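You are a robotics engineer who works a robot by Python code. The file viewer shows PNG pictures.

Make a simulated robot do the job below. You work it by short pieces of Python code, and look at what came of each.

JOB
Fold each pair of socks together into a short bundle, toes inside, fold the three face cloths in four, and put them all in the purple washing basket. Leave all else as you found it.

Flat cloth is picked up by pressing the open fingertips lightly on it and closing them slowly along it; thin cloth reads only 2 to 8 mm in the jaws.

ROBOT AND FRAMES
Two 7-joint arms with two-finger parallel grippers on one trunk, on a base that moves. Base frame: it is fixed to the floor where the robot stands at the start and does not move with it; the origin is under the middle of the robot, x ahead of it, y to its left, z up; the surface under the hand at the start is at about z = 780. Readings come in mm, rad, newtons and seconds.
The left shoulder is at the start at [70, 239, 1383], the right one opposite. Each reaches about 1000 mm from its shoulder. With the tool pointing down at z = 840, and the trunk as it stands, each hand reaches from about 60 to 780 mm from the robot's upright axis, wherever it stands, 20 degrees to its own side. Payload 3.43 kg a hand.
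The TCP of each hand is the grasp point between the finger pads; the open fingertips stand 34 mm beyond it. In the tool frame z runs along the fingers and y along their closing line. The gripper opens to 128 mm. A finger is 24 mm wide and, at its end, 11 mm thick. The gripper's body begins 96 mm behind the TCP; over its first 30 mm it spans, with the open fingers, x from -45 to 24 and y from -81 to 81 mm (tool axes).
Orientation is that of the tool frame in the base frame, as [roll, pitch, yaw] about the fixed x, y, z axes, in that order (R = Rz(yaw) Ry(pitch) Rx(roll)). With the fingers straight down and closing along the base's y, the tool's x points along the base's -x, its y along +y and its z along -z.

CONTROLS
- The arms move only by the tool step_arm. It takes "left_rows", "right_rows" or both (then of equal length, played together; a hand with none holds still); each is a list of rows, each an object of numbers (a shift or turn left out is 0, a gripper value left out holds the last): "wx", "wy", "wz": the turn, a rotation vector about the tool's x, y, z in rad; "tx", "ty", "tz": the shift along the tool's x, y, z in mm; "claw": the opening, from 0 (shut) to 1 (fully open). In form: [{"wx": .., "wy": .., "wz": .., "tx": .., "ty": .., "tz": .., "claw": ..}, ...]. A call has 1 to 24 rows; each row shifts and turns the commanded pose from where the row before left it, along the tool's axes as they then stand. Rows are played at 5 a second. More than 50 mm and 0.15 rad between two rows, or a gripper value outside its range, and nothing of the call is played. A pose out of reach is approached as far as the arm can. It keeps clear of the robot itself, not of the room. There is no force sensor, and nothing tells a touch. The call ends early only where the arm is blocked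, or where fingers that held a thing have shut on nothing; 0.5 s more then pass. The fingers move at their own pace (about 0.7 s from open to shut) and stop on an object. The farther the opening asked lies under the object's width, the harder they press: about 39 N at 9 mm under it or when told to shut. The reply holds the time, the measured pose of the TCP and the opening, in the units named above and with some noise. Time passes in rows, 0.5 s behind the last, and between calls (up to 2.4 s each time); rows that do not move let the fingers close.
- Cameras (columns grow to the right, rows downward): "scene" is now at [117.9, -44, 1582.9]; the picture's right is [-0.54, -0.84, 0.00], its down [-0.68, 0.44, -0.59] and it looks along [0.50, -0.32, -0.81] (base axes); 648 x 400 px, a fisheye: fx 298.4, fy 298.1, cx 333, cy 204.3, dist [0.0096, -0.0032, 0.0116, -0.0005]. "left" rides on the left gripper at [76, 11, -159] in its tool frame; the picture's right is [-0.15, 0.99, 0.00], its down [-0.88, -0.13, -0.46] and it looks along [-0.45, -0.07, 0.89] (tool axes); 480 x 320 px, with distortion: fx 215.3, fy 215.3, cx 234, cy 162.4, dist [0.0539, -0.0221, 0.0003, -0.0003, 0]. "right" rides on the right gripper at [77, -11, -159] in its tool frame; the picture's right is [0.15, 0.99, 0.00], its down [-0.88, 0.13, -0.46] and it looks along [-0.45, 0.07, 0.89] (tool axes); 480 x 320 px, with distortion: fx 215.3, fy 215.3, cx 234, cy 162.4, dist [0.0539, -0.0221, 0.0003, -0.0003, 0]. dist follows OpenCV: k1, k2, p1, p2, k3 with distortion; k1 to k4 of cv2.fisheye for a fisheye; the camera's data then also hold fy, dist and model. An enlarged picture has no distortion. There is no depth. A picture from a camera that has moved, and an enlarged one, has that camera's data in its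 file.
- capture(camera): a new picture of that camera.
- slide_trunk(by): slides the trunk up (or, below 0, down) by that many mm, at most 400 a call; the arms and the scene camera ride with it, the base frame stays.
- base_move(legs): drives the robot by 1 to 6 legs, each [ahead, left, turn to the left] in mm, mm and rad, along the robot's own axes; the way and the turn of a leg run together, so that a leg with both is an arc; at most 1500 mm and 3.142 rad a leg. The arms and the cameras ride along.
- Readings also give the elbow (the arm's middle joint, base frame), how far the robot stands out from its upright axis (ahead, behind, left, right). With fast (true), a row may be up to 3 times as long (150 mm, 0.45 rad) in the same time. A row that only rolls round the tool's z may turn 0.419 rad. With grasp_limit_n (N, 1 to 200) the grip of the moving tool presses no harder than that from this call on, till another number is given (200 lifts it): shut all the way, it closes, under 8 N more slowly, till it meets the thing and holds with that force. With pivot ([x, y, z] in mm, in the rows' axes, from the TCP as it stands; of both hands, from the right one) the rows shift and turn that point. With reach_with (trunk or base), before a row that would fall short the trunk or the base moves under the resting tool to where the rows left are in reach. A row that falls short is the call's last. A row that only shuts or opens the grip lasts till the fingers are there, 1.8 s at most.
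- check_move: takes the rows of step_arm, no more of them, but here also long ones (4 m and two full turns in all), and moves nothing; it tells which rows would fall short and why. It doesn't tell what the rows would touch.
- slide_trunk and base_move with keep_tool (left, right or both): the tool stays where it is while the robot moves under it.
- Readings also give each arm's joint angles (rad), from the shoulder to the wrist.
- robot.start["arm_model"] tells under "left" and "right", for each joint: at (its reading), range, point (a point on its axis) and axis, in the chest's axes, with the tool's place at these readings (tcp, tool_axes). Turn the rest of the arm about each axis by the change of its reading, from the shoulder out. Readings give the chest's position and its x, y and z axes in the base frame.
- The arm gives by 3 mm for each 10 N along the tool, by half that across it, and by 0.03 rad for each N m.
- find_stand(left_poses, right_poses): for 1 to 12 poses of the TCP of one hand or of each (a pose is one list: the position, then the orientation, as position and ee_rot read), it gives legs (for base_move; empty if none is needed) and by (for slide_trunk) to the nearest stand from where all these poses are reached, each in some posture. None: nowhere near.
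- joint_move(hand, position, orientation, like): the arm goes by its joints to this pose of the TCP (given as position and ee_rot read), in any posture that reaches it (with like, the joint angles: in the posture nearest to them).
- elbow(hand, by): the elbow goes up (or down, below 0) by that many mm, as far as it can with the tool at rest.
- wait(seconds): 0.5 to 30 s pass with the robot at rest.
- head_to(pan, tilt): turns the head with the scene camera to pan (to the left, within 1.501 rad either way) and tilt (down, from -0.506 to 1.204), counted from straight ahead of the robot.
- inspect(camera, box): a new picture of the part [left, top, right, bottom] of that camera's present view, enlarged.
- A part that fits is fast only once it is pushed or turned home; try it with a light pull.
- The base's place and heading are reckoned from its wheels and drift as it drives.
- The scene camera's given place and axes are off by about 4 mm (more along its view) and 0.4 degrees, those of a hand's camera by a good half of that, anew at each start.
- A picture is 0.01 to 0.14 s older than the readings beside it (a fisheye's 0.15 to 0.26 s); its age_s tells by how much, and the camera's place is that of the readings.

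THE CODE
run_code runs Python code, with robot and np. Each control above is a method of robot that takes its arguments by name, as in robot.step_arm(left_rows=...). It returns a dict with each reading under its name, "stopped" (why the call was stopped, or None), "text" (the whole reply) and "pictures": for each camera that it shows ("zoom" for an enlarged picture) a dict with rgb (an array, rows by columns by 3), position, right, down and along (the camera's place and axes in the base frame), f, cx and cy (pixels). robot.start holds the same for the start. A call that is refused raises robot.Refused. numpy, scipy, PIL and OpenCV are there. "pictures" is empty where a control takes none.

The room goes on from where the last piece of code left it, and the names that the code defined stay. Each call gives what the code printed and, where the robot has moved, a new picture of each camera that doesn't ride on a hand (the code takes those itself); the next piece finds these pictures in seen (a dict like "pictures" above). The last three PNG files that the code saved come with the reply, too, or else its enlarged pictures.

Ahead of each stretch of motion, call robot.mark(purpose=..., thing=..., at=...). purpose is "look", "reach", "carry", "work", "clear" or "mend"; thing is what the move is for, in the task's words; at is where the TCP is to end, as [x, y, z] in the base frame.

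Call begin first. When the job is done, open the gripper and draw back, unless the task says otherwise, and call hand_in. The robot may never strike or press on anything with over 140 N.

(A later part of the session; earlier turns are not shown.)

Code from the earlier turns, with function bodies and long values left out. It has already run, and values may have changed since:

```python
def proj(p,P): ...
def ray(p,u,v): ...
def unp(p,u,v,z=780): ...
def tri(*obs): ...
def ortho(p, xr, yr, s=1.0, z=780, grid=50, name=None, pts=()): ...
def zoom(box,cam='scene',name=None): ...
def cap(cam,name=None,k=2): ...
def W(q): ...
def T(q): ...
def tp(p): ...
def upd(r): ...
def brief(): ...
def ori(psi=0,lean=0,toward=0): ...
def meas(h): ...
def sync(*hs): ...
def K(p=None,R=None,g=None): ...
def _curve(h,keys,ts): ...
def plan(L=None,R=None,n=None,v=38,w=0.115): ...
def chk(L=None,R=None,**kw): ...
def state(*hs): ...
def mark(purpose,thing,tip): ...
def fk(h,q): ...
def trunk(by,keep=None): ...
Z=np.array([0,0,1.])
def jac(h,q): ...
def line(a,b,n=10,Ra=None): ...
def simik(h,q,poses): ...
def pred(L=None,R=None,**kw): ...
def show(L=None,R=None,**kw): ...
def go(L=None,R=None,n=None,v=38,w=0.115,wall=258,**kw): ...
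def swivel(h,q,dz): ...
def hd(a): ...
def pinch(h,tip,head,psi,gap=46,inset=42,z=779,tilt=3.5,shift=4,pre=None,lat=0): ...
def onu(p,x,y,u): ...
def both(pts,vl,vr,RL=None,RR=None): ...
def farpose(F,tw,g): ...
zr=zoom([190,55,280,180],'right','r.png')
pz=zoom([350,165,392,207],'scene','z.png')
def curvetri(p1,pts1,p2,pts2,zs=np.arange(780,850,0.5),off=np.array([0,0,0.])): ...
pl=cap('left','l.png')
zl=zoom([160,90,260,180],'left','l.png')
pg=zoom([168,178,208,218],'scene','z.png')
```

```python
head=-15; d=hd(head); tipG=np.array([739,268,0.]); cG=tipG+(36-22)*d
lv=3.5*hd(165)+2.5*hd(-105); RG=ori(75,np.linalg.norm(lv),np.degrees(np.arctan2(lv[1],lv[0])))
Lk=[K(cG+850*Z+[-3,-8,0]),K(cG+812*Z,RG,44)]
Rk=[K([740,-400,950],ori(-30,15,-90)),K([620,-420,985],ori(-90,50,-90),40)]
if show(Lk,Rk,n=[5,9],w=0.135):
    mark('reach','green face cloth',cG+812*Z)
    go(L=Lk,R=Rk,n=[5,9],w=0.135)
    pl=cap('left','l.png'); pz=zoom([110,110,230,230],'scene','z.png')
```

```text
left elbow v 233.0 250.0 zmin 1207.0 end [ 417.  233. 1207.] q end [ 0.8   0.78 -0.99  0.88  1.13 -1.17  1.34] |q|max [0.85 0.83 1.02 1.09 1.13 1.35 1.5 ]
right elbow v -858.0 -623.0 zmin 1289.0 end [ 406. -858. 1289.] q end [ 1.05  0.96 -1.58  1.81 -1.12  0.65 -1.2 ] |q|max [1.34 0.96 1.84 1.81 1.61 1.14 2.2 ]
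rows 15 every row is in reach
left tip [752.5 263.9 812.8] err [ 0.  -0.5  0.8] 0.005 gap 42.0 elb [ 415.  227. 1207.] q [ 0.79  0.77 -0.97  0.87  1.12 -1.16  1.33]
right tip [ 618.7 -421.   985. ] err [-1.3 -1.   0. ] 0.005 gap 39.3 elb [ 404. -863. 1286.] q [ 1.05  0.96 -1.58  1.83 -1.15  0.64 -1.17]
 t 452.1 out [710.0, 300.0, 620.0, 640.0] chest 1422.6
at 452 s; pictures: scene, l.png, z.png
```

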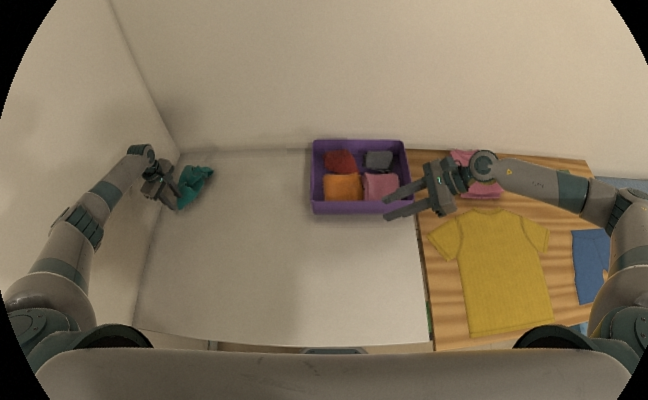

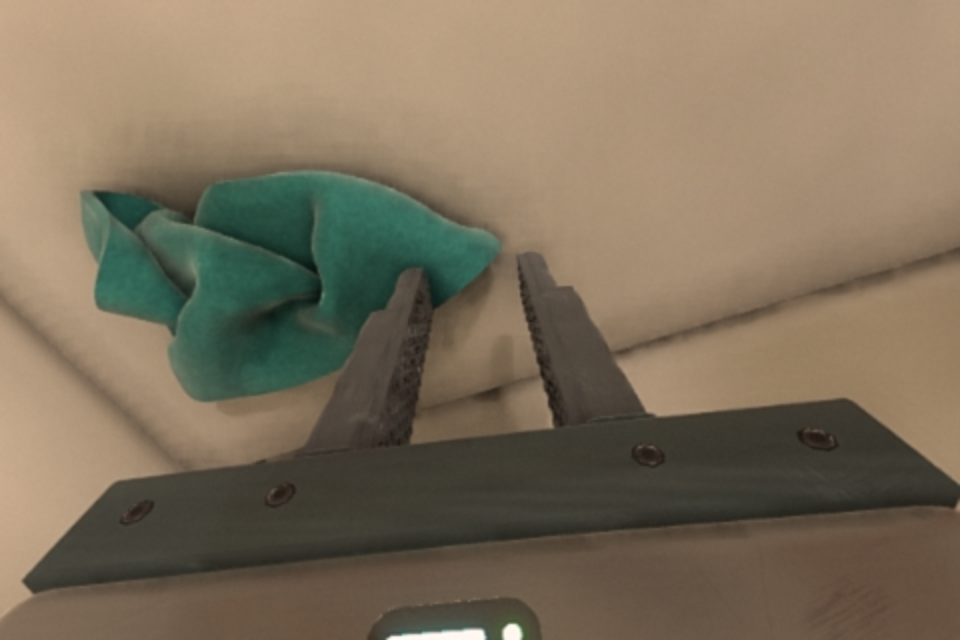

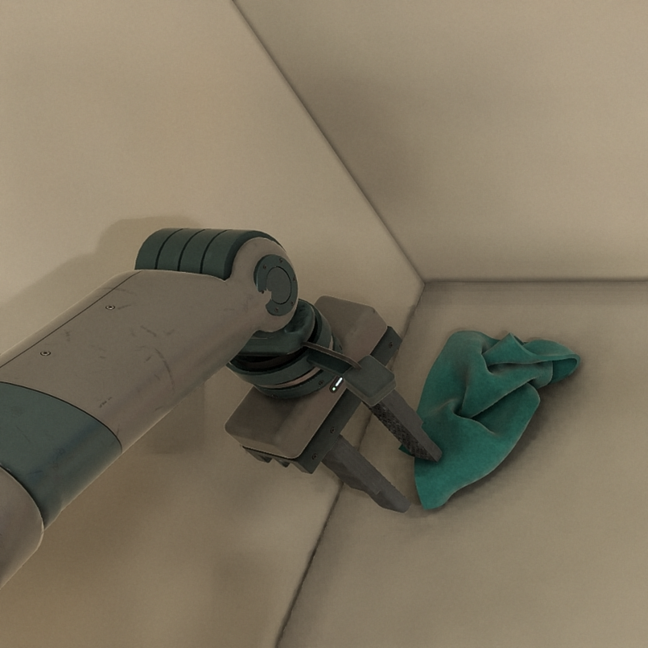

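```python
print(unp(tp(pl),501/2,246/2,783).round(1))
mark('work','green face cloth',cG+779.5*Z)
go(L=[K(cG+793*Z),K(cG+779.5*Z)],n=[2,2])
zl=zoom([170,80,300,190],'left','l0.png')
go(L=[K(cG+779.5*Z+10*d,None,12),K(None,None,0),K()],n=[5,2,1])
zl=zoom([170,80,300,190],'left','l.png'); pz=zoom([150,160,220,230],'scene','z.png')
```

```text
[734.4 261.6 783. ]
left tip [753.  263.8 782.1] err [ 0.5 -0.6  2.6] 0.007 gap 42.0 elb [ 426.  206. 1194.] q [ 0.78  0.71 -0.96  0.74  1.12 -1.1   1.25]
 t 453.4 out [710.0, 300.0, 600.0, 640.0] chest 1422.7
left tip [763.  261.5 783.1] err [ 0.8 -0.3  3.6] 0.006 gap 5.0 elb [ 439.  194. 1195.] q [ 0.81  0.67 -0.96  0.67  1.12 -1.1   1.22]
 t 462.0 out [720.0, 300.0, 600.0, 640.0] chest 1422.6
at 462 s; pictures: scene, l0.png, l.png, z.png
```

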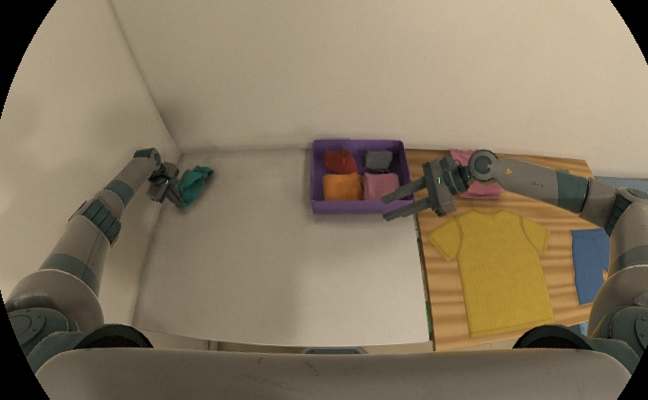

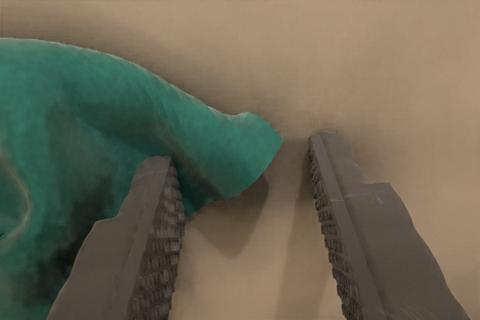

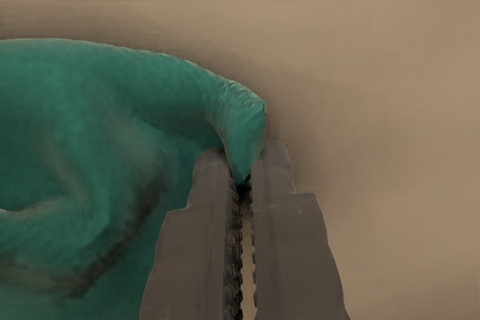

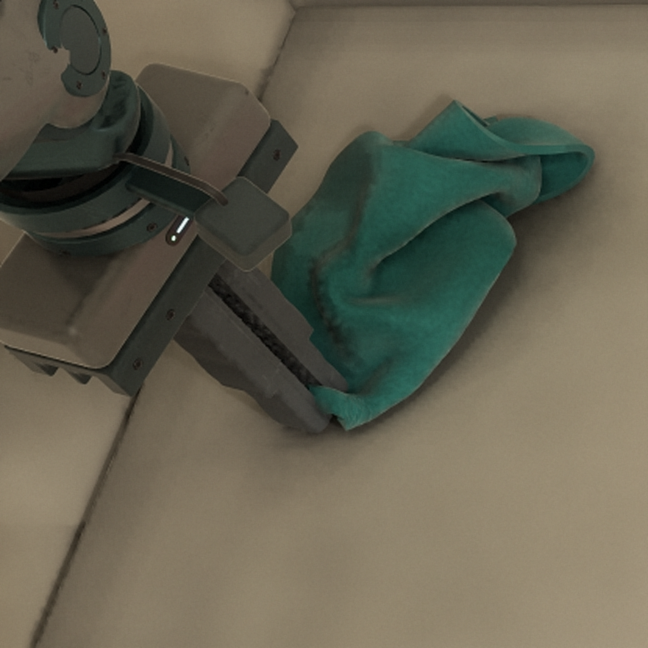

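```python
Lk=[K([760,235,830],ori(70,4,-90)),K([745,130,930],ori(50)),K([690,-20,1060],ori(15)),K([590,-170,1160],ori(-30))]
for h,(E,Q) in pred(Lk,None,n=[3,5,6,7]).items(): print(E[:,1].round()); print(Q[-1].round(2))
print(show(Lk,n=[3,5,6,7]))
zl=zoom([210,95,265,150],'left','l.png')
```

```text
[201. 208. 213. 223. 231. 237. 241. 244. 245. 245. 243. 239. 234. 227.
 220. 213. 203. 190. 177. 164. 156.]
[ 1.37  0.57 -1.29  2.13  1.52 -1.8   1.01]
left elbow v 156.0 245.0 zmin 1198.0 end [ 541.  156. 1356.] q end [ 1.37  0.57 -1.29  2.13  1.52 -1.8   1.01] |q|max [1.37 0.82 1.29 2.13 1.52 1.8  1.33]
rows 21 every row is in reach
True
at 462 s; pictures: scene, l.png
```

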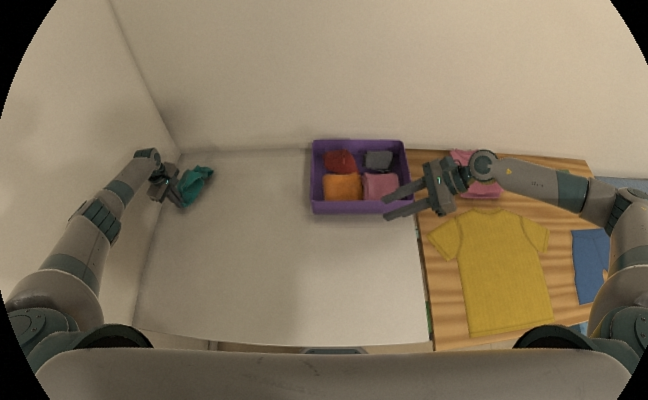

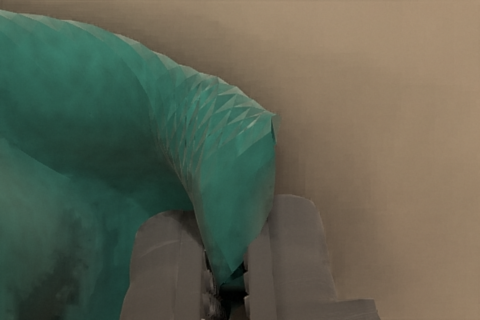

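```python
Lk[-1]=K([590,-170,1160],ori(-30,4,120))
mark('carry','green face cloth',[590,-170,1160])
go(L=Lk,n=[3,5,6,7])
pz=zoom([235,150,365,280],'scene','z.png')
pl=cap('left','l.png'); pr=cap('right','r.png')
```

```text
left tip [ 590.1 -171.5 1158.1] err [ 0.1 -1.5 -1.9] 0.009 gap 2.7 elb [ 530.  172. 1356.] q [ 1.36  0.62 -1.29  2.19  1.48 -1.73  1.01]
 t 467.5 out [580.0, 300.0, 540.0, 640.0] chest 1422.8
at 470 s; pictures: scene, z.png, l.png, r.png
```

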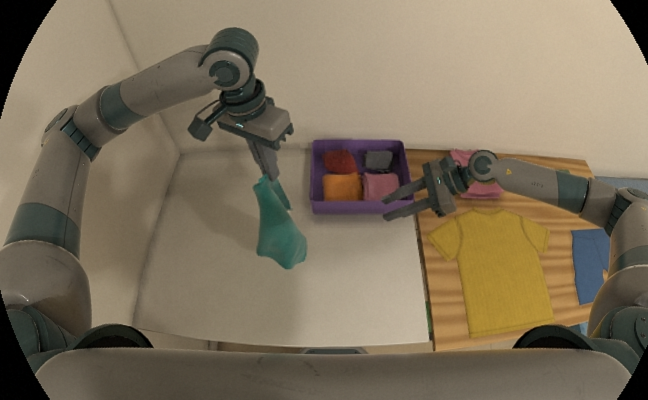

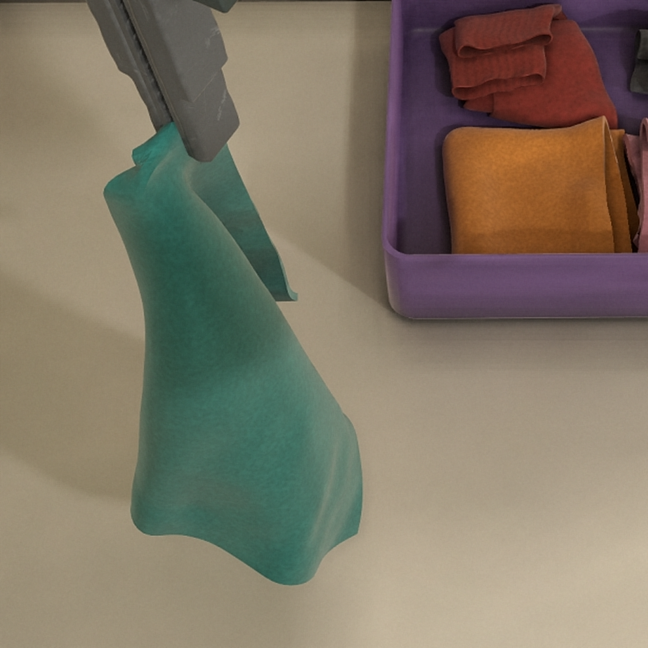

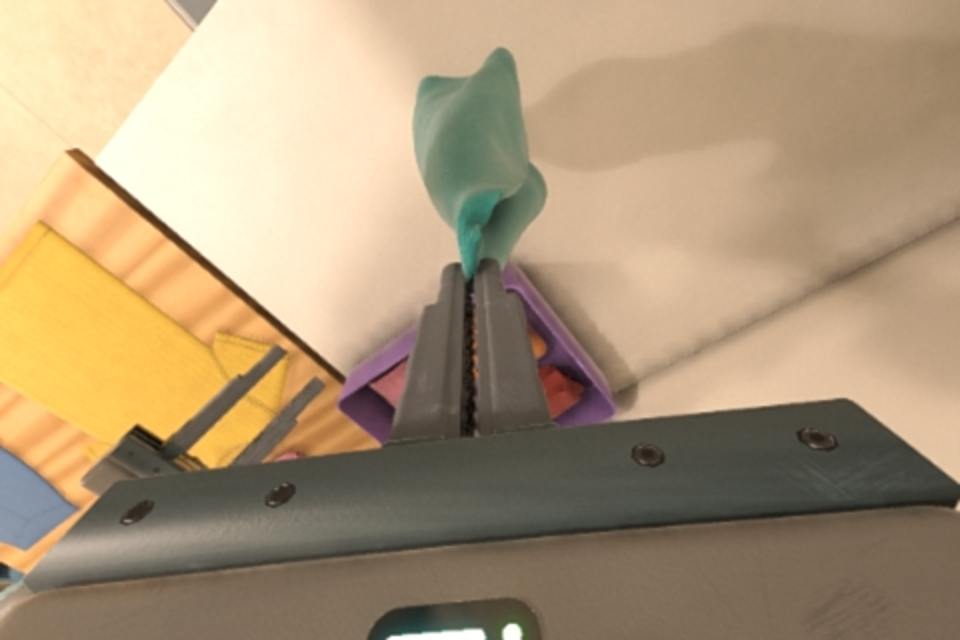

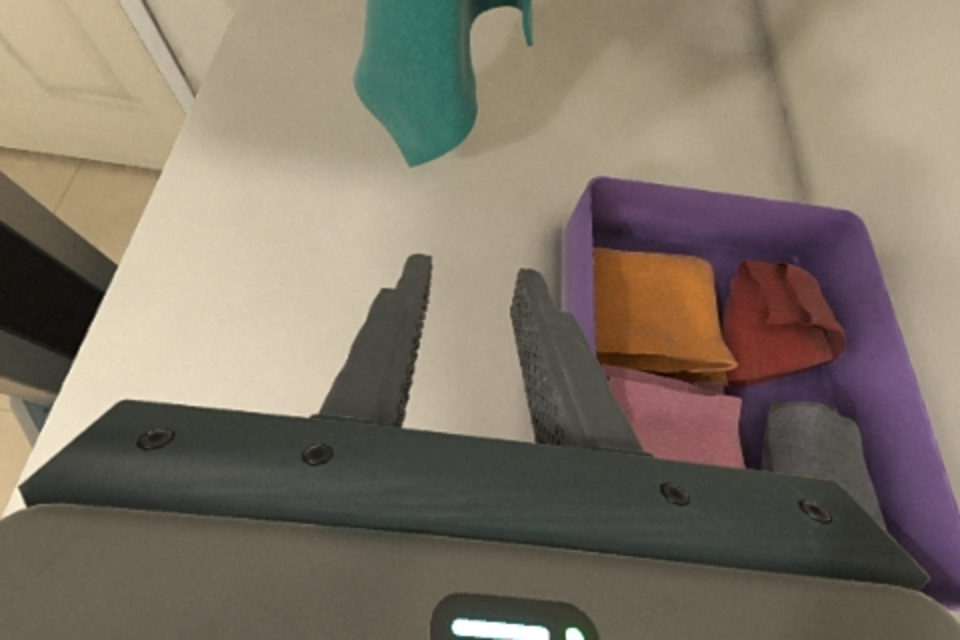

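```python
X,e=tri((tp(pz),297,299),(tp(pr),529/2,46/2)); print(X.round(1),e)
print('lowest',tri((tp(pz),358,533),(tp(pr),411/2,166/2)))
zl=zoom([205,75,275,150],'left','l.png'); pz2=zoom([245,165,305,225],'scene','z.png'); zr=zoom([215,0,295,53],'right','r.png')
```

```text
[ 646.5 -180.   938. ] [5.4, 5.4]
lowest (array([ 555.18636753, -207.45816731,  816.44014746]), [6.6, 6.6])
at 471 s; pictures: l.png, z.png, r.png
```

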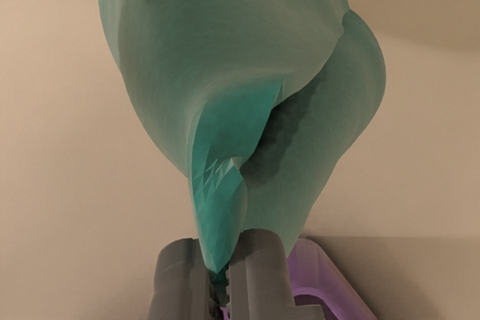

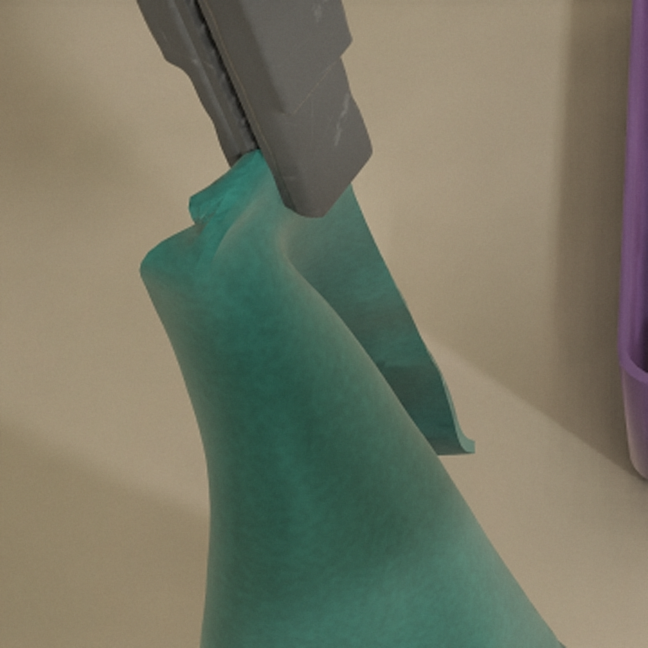

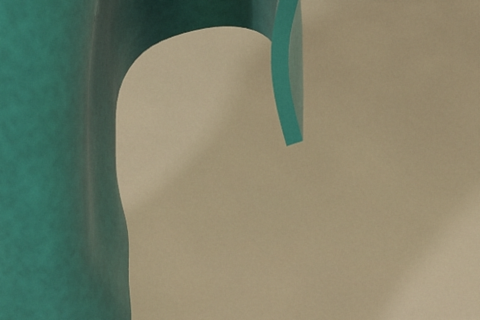

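```python
E=np.array([645,-181,955.])
for lean in (70,78,85):
    f=-(np.sin(np.radians(lean))*hd(-92)+np.cos(np.radians(lean))*Z)
    print(lean); show(R=[K(E-90*f,ori(-92,lean,-92),36),K(E-25*f),K(E+24*f)])
```

```text
70
right elbow v -847.0 -683.0 zmin 1148.0 end [ 461. -683. 1148.] q end [ 0.8   0.44 -1.44  1.48 -0.95  0.44 -1.44] |q|max [0.99 0.91 1.53 1.78 1.07 0.62 1.47]
rows 8 every row is in reach
78
right elbow v -851.0 -672.0 zmin 1115.0 end [ 432. -672. 1115.] q end [ 0.68  0.41 -1.29  1.39 -0.77  0.56 -1.71] |q|max [0.98 0.92 1.52 1.78 1.05 0.68 1.74]
rows 9 every row is in reach
85
right elbow v -853.0 -656.0 zmin 1093.0 end [ 413. -656. 1093.] q end [ 0.61  0.37 -1.19  1.3  -0.64  0.68 -1.9 ] |q|max [0.97 0.93 1.52 1.77 1.04 0.8  1.92]
rows 10 every row is in reach
at 471 s; pictures: scene
```

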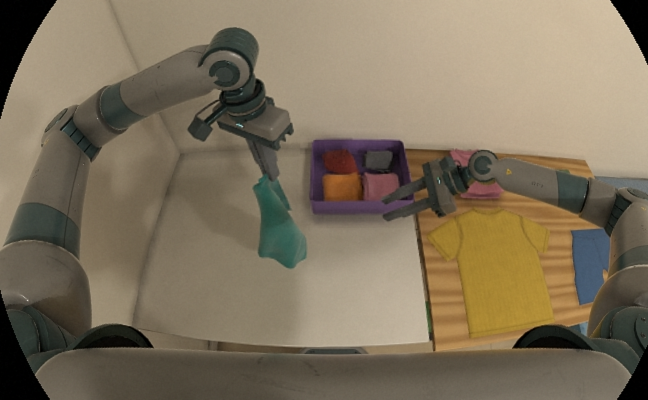

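```python
lean=80; f=-(np.sin(np.radians(lean))*hd(-92)+np.cos(np.radians(lean))*Z)
mark('reach','green face cloth',E-30*f)
go(R=[K(E-100*f,ori(-92,lean-4,-92),36),K(E-30*f,ori(-92,lean,-92)),K()],n=[5,3,1])
zr=zoom([180,40,300,170],'right','r.png'); pz=zoom([265,180,325,240],'scene','z.png')
```

```text
right tip [ 643.9 -211.   960.2] err [-0.  -0.5 -0.1] 0.002 gap 36.1 elb [ 409. -709. 1115.] q [ 0.63  0.5  -1.21  1.44 -0.74  0.64 -1.76]
 t 473.1 out [600.0, 300.0, 540.0, 500.0] chest 1422.8
at 473 s; pictures: scene, r.png, z.png
```

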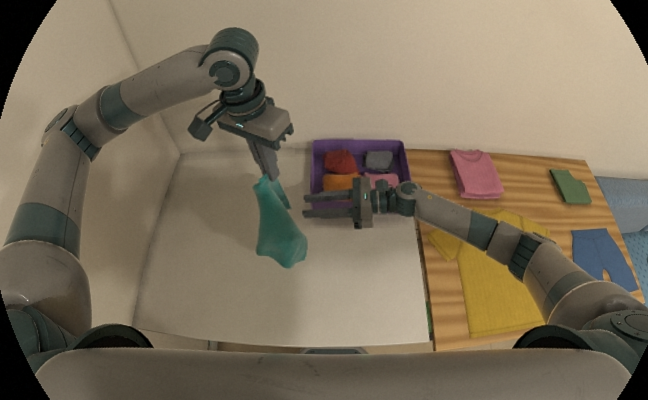

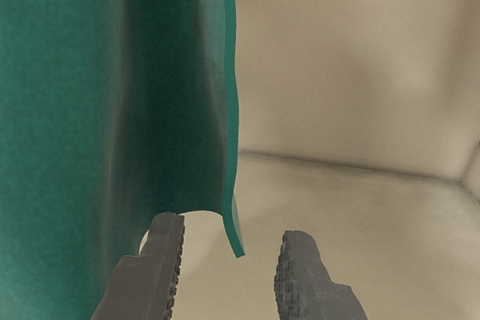

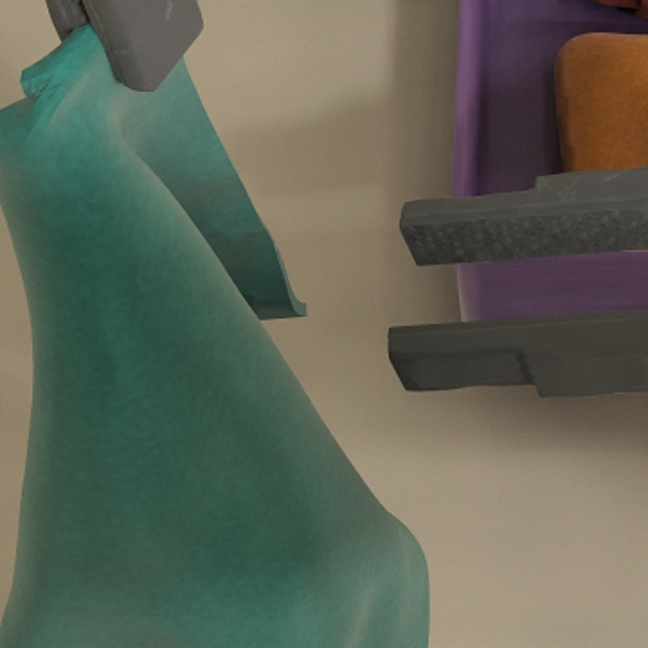

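```python
print(tri((tp(zr),240,256),(tp(pz),305,315)), tri((tp(zr),240,256),(tp(pr),529/2,46/2)))
m,Rm=meas('right'); print(tri((tp(pz),421,265),(tp(zr),287,232)), m)
for x,y in ((228,215),(228,170),(231,130)):
    o,dd=ray(tp(zr),x,y); print([(o+t*dd).round().tolist() for t in (225,240,255)], [proj(tp(pz),o+t*dd-[5,0,0]).round().tolist() for t in (225,240,255)])
```

```text
(array([ 650.62558401, -179.61138217,  937.52238446]), [4.3, 4.3]) (array([ 653.67791751, -169.90408747,  934.71344179]), [1.6, 1.6])
(array([ 655.25433544, -220.25110348,  972.01897448]), [10.3, 10.3]) [ 643.9363142  -210.9763188   960.15375662]
[[645.0, -189.0, 965.0], [646.0, -176.0, 958.0], [647.0, -162.0, 951.0]] [[318.0, 286.0], [280.0, 294.0], [242.0, 302.0]]
[[642.0, -181.0, 981.0], [643.0, -167.0, 976.0], [644.0, -153.0, 970.0]] [[287.0, 264.0], [246.0, 272.0], [205.0, 279.0]]
[[641.0, -175.0, 996.0], [642.0, -161.0, 991.0], [643.0, -147.0, 986.0]] [[262.0, 241.0], [219.0, 247.0], [176.0, 254.0]]
at 473 s; pictures: none, as the robot has not moved
```

```python
E=np.array([646,-177,956.])
mark('work','green face cloth',E+24*f)
go(R=[K(E+24*f),K(None,None,12),K(None,None,0),K()],n=[4,2,1,1])
zr=zoom([180,40,300,170],'right','r.png'); pz=zoom([255,170,325,240],'scene','z.png')
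```

```text
right tip [ 646.8 -153.6  951.6] err [ 0.  -0.2 -0.2] 0.007 gap 4.2 elb [ 424. -664. 1104.] q [ 0.65  0.39 -1.24  1.37 -0.78  0.59 -1.74]
 t 484.9 out [610.0, 300.0, 540.0, 460.0] chest 1422.8
at 485 s; pictures: scene, r.png, z.png
```

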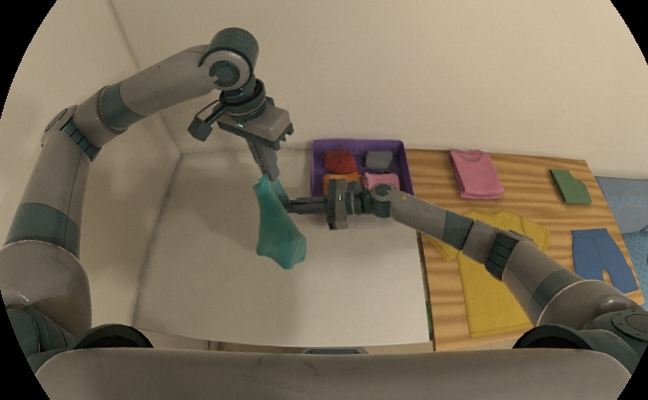

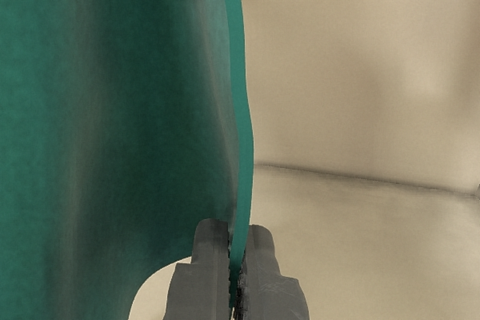

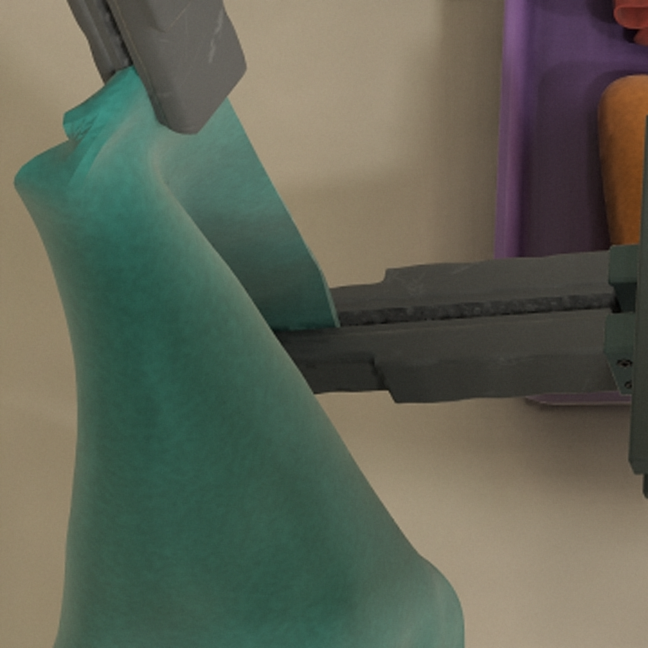

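```python
Lk=[K([570,-172,1158],ori(-50,3,120)),K([538,-177,1135],ori(-70,2,120)),K([505,-182,1090],ori(-90))]
Rk=[K([630,-258,985],ori(-92,56,-92)),K([572,-350,1040],ori(-91,28,-91)),K([505,-394,1090],ori(-90))]
if show(Lk,Rk,n=[5,5,5]):
    mark('work','green face cloth',[505,-394,1090])
    go(L=Lk,R=Rk,n=[5,5,5])
    pz=zoom([255,180,415,340],'scene','z.png')
    pl=cap('left','l.png'); pr=cap('right','r.png')
```

```text
left elbow v 151.0 173.0 zmin 1317.0 end [ 536.  151. 1317.] q end [ 1.28  0.56 -1.44  2.36  1.38 -1.72  0.2 ] |q|max [1.37 0.61 1.44 2.36 1.51 1.75 0.96]
right elbow v -761.0 -400.0 zmin 1122.0 end [ 474. -400. 1700.] q end [ 2.39 -0.28 -2.87  2.36 -0.83 -0.02 -0.36] |q|max [2.39 0.65 2.92 2.36 1.29 0.55 1.65]
rows 15 every row is in reach
left tip [ 506.  -184.6 1087.8] err [ 1.  -2.6 -2.2] 0.011 gap 2.5 elb [ 533.  151. 1316.] q [ 1.27  0.57 -1.44  2.37  1.36 -1.71  0.2 ]
right tip [ 503.3 -392.6 1089. ] err [-1.7  1.4 -1. ] 0.008 gap 4.2 elb [ 547. -728. 1368.] q [ 1.43  0.55 -1.63  2.37 -1.75  1.56  0.24]
 t 489.0 out [530.0, 300.0, 510.0, 500.0] chest 1422.3
at 491 s; pictures: scene, z.png, l.png, r.png
```

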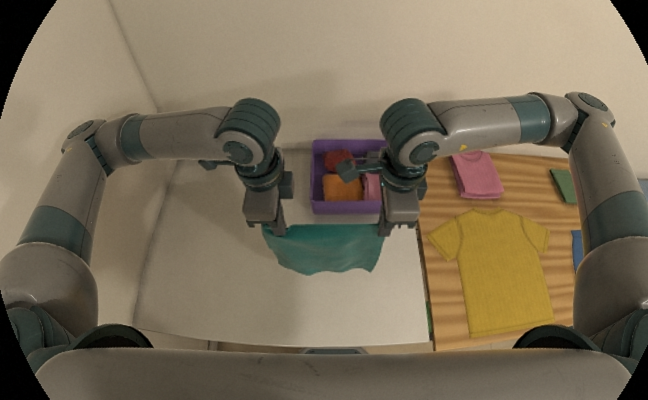

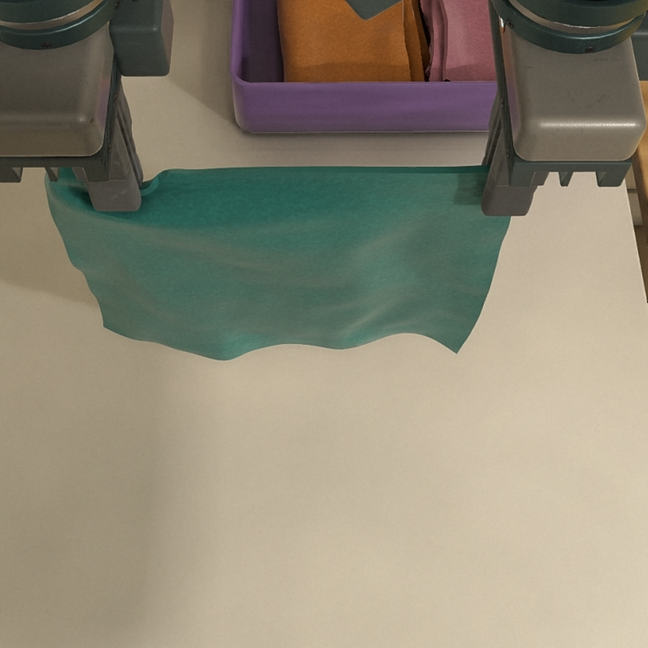

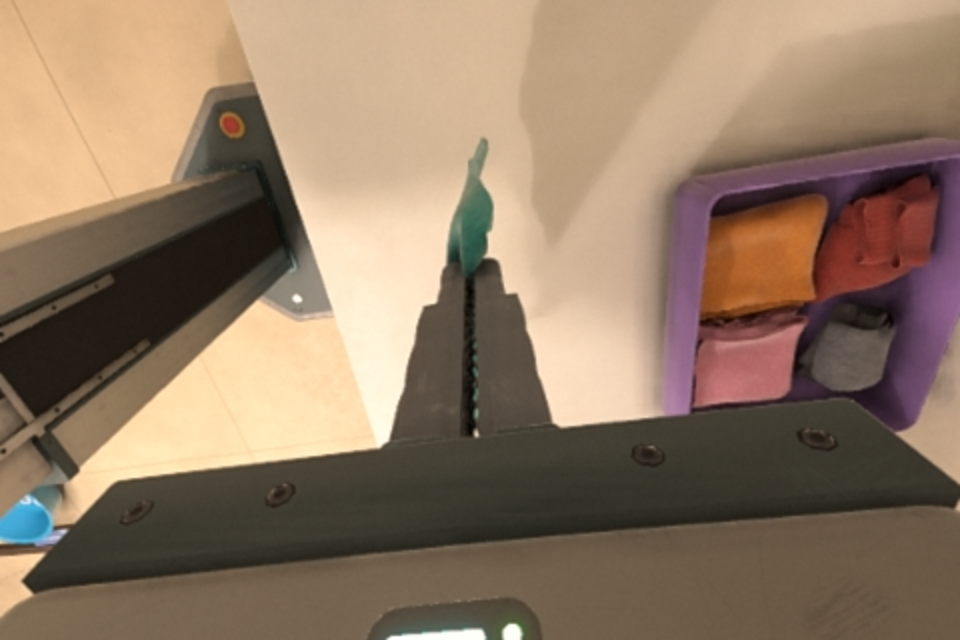

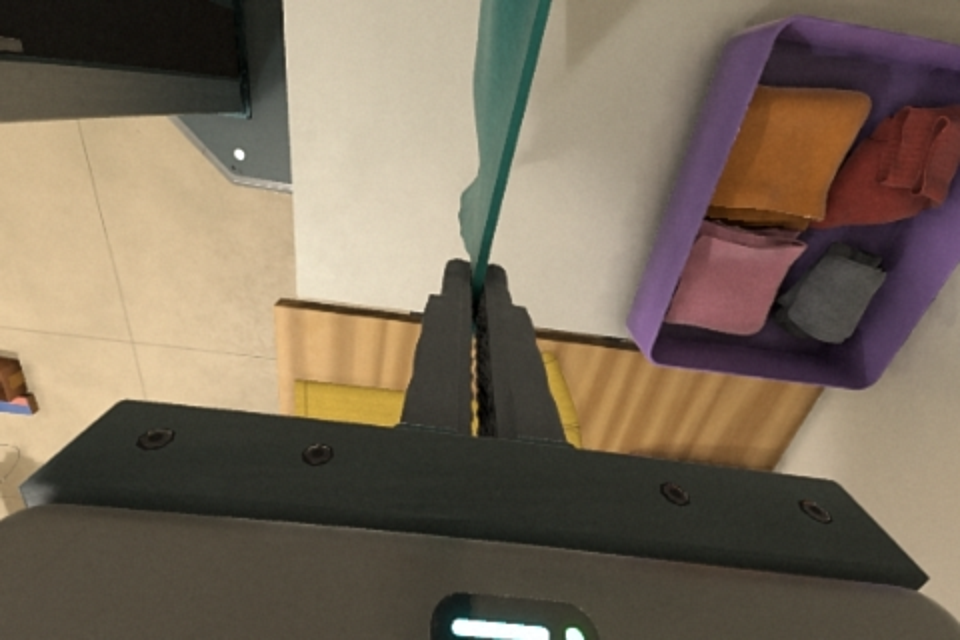

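```python
print(tri((tp(pz),104,326),(tp(pl),484/2,138/2)))
for z in (825,835,845): print(z,unp(tp(pz),104,326,z).round(),unp(tp(pz),457,353,z).round(),unp(tp(pl),484/2,138/2,z).round())
zl=zoom([340,135,415,195],'left','l.png'); zl2=zoom([205,60,275,145],'left','l2.png'); pz2=zoom([255,210,305,260],'scene','z.png')
```

```text
(array([ 525.1428579 , -138.0138763 ,  834.59409208]), [5.9, 5.9])
825 [ 525. -132.  825.] [ 504. -397.  825.] [ 529. -143.  825.]
835 [ 521. -134.  835.] [ 500. -395.  835.] [ 529. -143.  835.]
845 [ 517. -136.  845.] [ 497. -394.  845.] [ 529. -142.  845.]
at 492 s; pictures: l.png, l2.png, z.png
```

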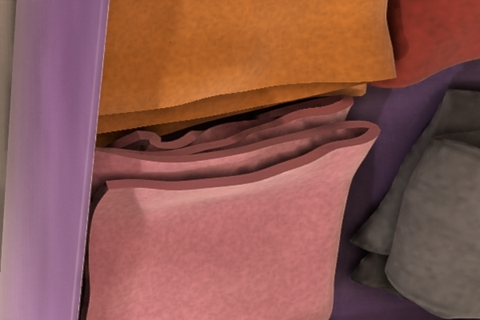

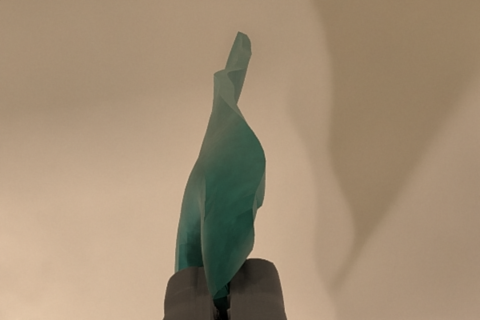

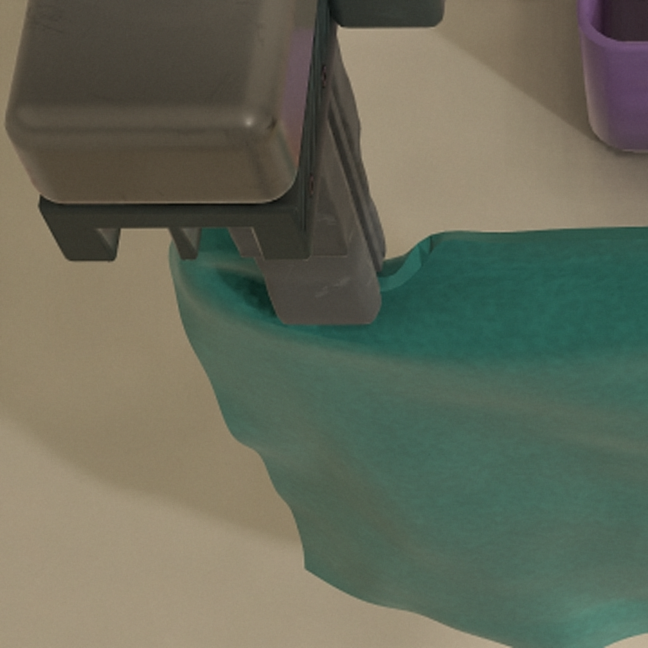

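```python
pts=[(482,1052),(525,1019),(585,968),(640,918),(674,884)]
Lk,Rk=both(pts,-186,-393)
if show(Lk,Rk,n=[2,3,4,4,3]):
    mark('work','green face cloth',[674,-186,884])
    go(L=Lk,R=Rk,n=[2,3,4,4,3])
    pz=zoom([265,175,415,305],'scene','z.png')
    pl=cap('left','l.png'); pr=cap('right','r.png')
```

```text
left elbow v 108.0 152.0 zmin 1236.0 end [ 525.  108. 1236.] q end [ 1.09  0.45 -1.58  1.6   1.12 -1.37 -0.37] |q|max [1.25 0.56 1.58 2.39 1.33 1.72 0.37]
right elbow v -729.0 -683.0 zmin 1273.0 end [ 541. -683. 1273.] q end [ 1.2   0.44 -1.75  1.6  -1.93  1.25 -0.33] |q|max [1.4  0.56 1.75 2.39 1.94 1.56 0.33]
rows 16 every row is in reach
left tip [ 674.9 -187.3  882.2] err [ 0.9 -1.3 -1.8] 0.005 gap 2.5 elb [ 522.  108. 1236.] q [ 1.08  0.46 -1.58  1.61  1.11 -1.36 -0.37]
right tip [ 672.4 -392.2  884.6] err [-1.6  0.8  0.6] 0.003 gap 4.2 elb [ 542. -684. 1273.] q [ 1.2   0.44 -1.76  1.61 -1.94  1.25 -0.31]
 t 495.4 out [640.0, 300.0, 470.0, 470.0] chest 1422.5
at 495 s; pictures: scene, z.png, l.png, r.png
```

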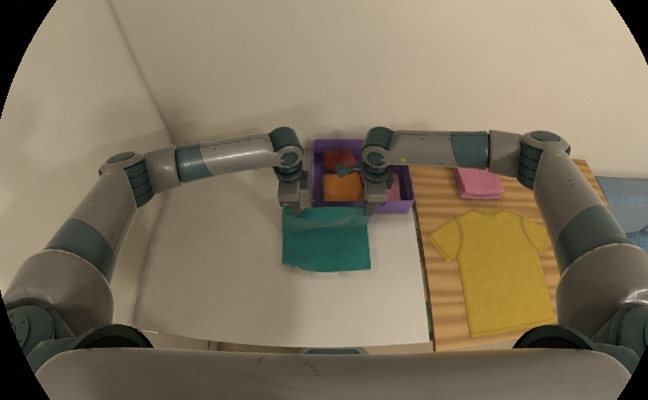

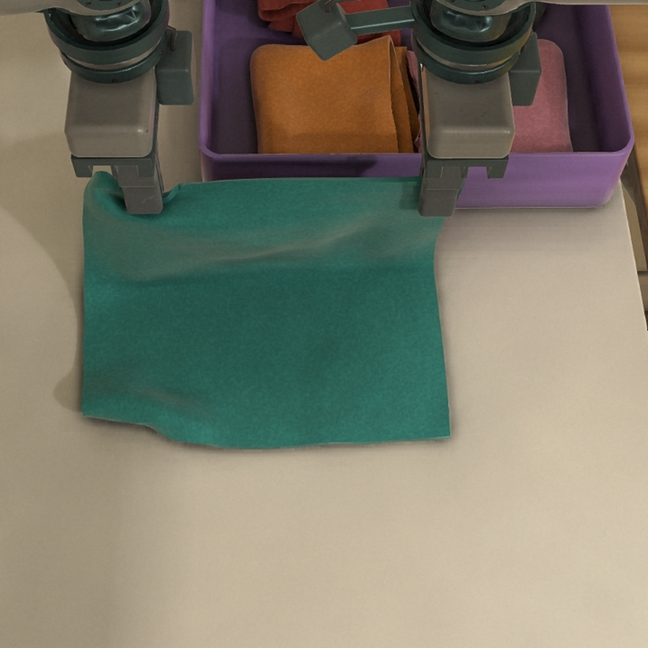

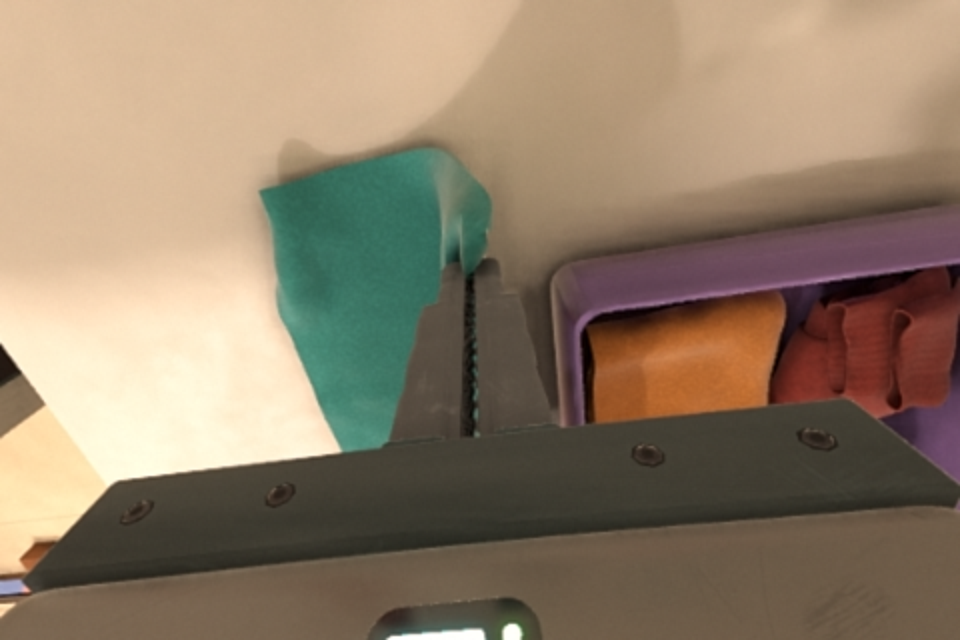

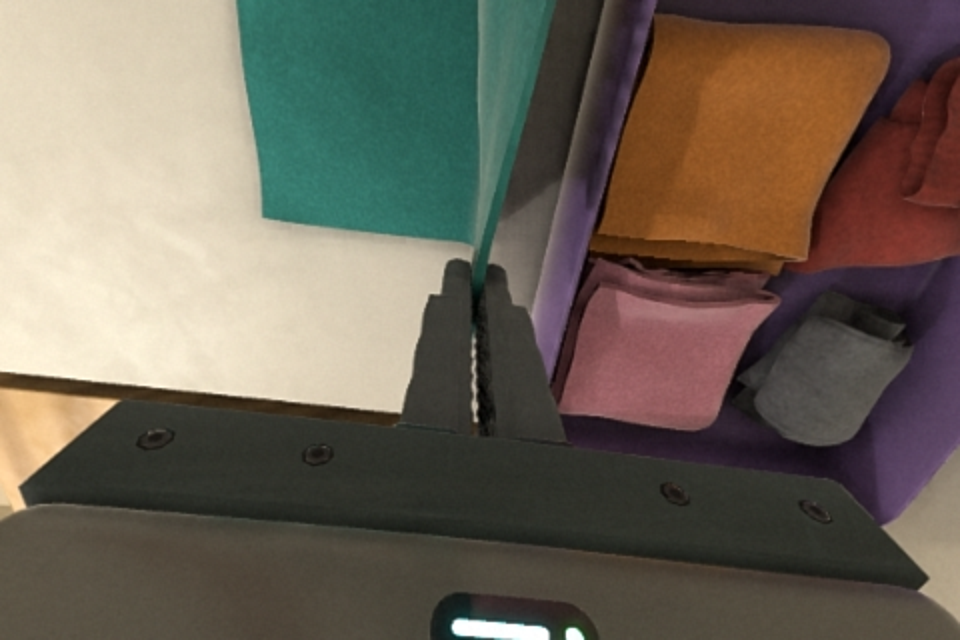

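```python
pz2=zoom([272,245,322,285],'scene','z.png'); zl=zoom([120,60,200,170],'left','l.png')
print('NL',tri((tp(pz),83,413),(tp(pl),259/2,191/2)))
print('NR',unp(tp(pr),263/2,217/2,784).round(1),unp(tp(pz),451,436,784).round(1), 'mid',unp(tp(pz),250,448,784).round(1),unp(tp(pl),340/2,450/2,784).round(1))
print('left edge',[unp(tp(pl),x/2,y/2,784).round(1).tolist() for x,y in ((300,178),(360,160),(425,148))])
print('right edge',[unp(tp(pr),x/2,y/2,784).round(1).tolist() for x,y in ((330,227),(400,236),(465,243))])
```

```text
NL (array([ 546.89446746, -141.58192596,  787.45471721]), [0.7, 0.7])
NR [ 534.6 -404.   784. ] [ 530.6 -404.6  784. ] mid [ 521.9 -261.3  784. ] [ 534.4 -365.1  784. ]
left edge [[574.0, -138.5, 784.0], [614.6, -133.4, 784.0], [656.4, -132.4, 784.0]]
right edge [[578.7, -403.9, 784.0], [626.3, -403.0, 784.0], [671.6, -401.2, 784.0]]
at 495 s; pictures: z.png, l.png
```

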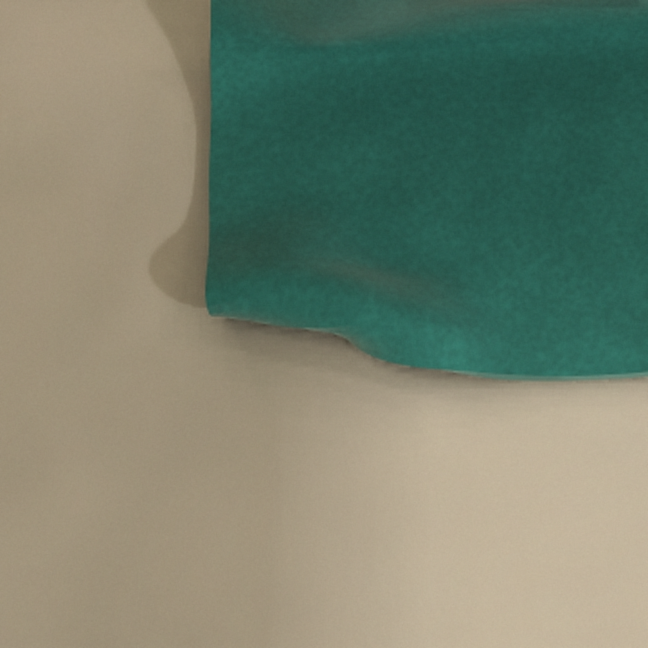

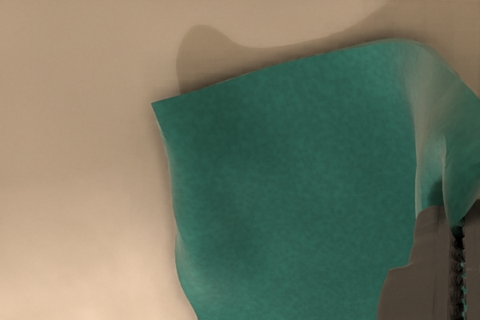

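```python
ubl,ubr=524,534.6
arc=[(118,880,0,0.35),(72,862,6,0.7),(40,828,12,1),(27,802,15,1)]
Lk=[K([ubl+a-(3 if f==1 else 0),-186-2*f,z],ori(-90+3*f,l,180)) for a,z,l,f in arc]
Rk=[K([ubr+a+(1 if f==1 else 0),-392.5-1.5*f,z],ori(-90+3*f,l,180)) for a,z,l,f in arc]
if show(Lk,Rk,n=[2,3,3,3]):
    mark('work','green face cloth',Lk[-1][0])
    go(L=Lk,R=Rk,n=[2,3,3,3])
    pz=zoom([270,200,390,300],'scene','z.png')
    pl=cap('left','l.png'); pr=cap('right','r.png')
```

```text
left elbow v 114.0 139.0 zmin 1158.0 end [ 455.  137. 1158.] q end [ 0.83  0.52 -1.74  1.95  0.49 -1.37  0.11] |q|max [1.08 0.53 1.74 1.96 1.1  1.39 0.33]
right elbow v -708.0 -686.0 zmin 1198.0 end [ 490. -705. 1198.] q end [ 0.98  0.5  -1.91  1.92 -2.59  1.27  0.11] |q|max [1.2  0.51 1.91 1.93 2.59 1.27 0.3 ]
rows 11 every row is in reach
left tip [ 550.2 -188.5  799.9] err [ 2.2 -0.5 -2.1] 0.006 gap 2.5 elb [ 450.  135. 1157.] q [ 0.83  0.53 -1.73  1.94  0.48 -1.36  0.11]
right tip [ 562.8 -393.4  801.5] err [ 0.2  0.6 -0.5] 0.005 gap 4.2 elb [ 489. -705. 1196.] q [ 0.98  0.49 -1.92  1.91 -2.6   1.26  0.12]
 t 498.2 out [490.0, 300.0, 500.0, 490.0] chest 1423.1
at 498 s; pictures: scene, z.png, l.png, r.png
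```

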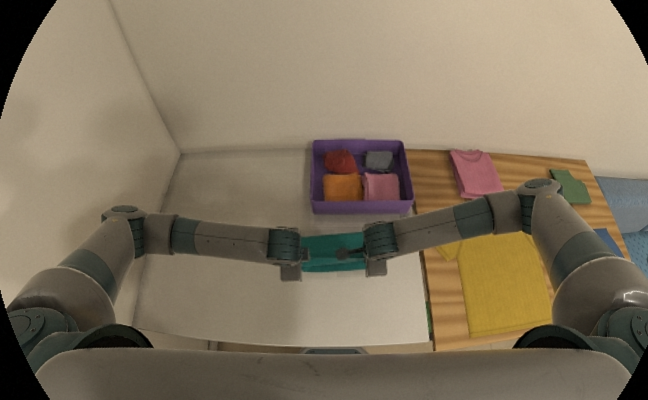

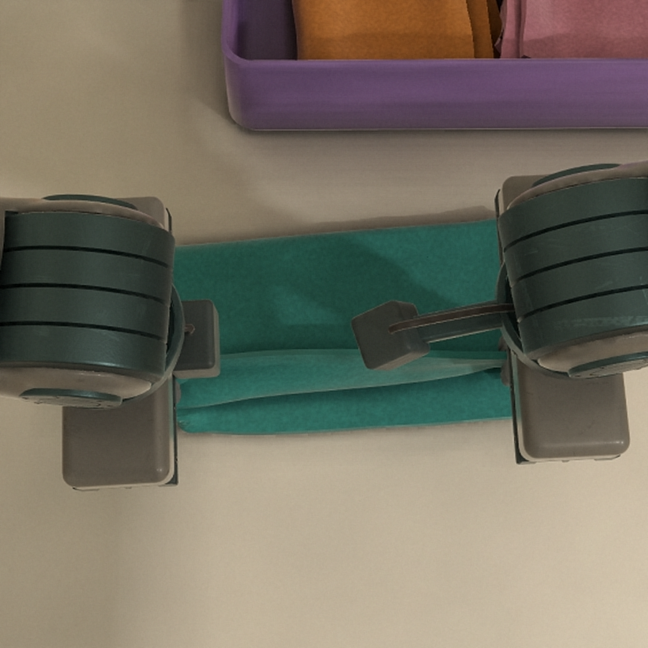

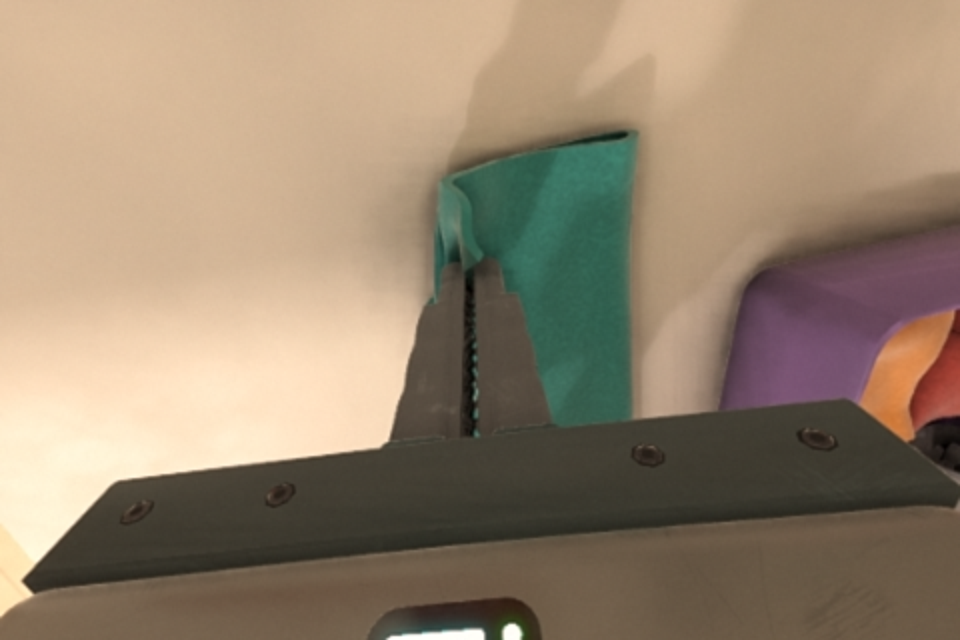

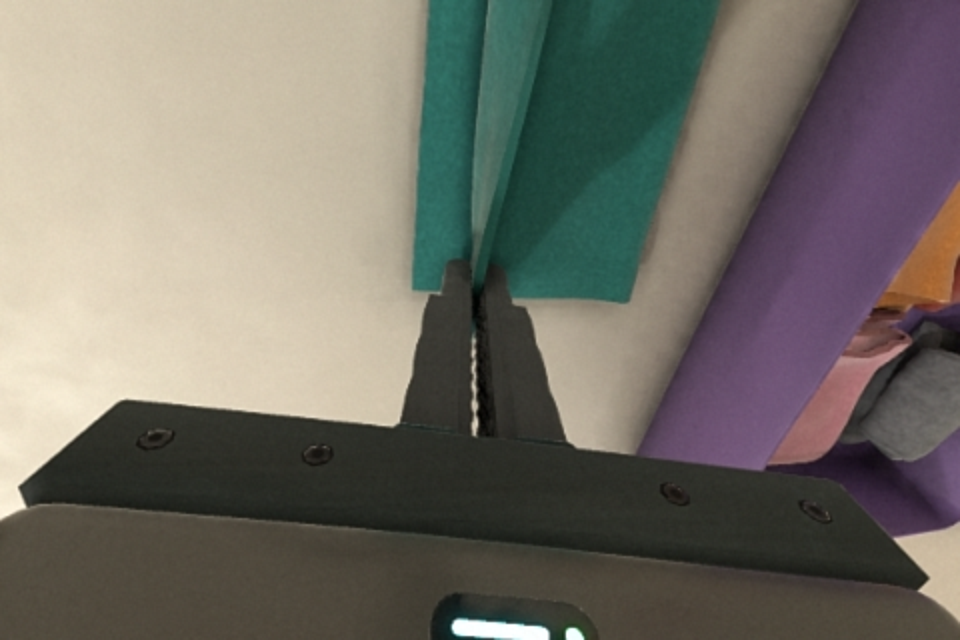

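```python
print('L fold',unp(tp(pl),637/2,132/2,788).round(1),'L near',unp(tp(pl),440/2,182/2,795).round(1))
print('R corner',unp(tp(pr),413/2,289/2,784).round(1),'fold',unp(tp(pr),629/2,303/2,788).round(1), unp(tp(pr),429/2,5/2,784).round(1), unp(tp(pr),717/2,5/2,788).round(1))
print('band', unp(tp(pz),280,398,795).round(1), [unp(tp(pz),280,348,z).round(1).tolist() for z in (810,820,830)], [unp(tp(pr),550/2,5/2,z).round(1).tolist() for z in (810,820,830)],unp(tp(pr),488/2,5/2,800).round(1))
zl=zoom([200,70,270,160],'left','l.png')
```

```text
L fold [ 643.1 -132.5  788. ] L near [ 543.2 -141.2  795. ]
R corner [ 540.3 -405.4  784. ] fold [ 669.6 -402.3  788. ] [ 530.8 -288.6  784. ] [ 652.4 -261.4  788. ]
band [ 537.5 -257.2  795. ] [[561.2, -257.2, 810.0], [557.0, -257.7, 820.0], [552.9, -258.1, 830.0]] [[568.4, -282.6, 810.0], [564.3, -284.6, 820.0], [560.3, -286.6, 830.0]] [ 549. -286.  800.]
at 498 s; pictures: l.png
```

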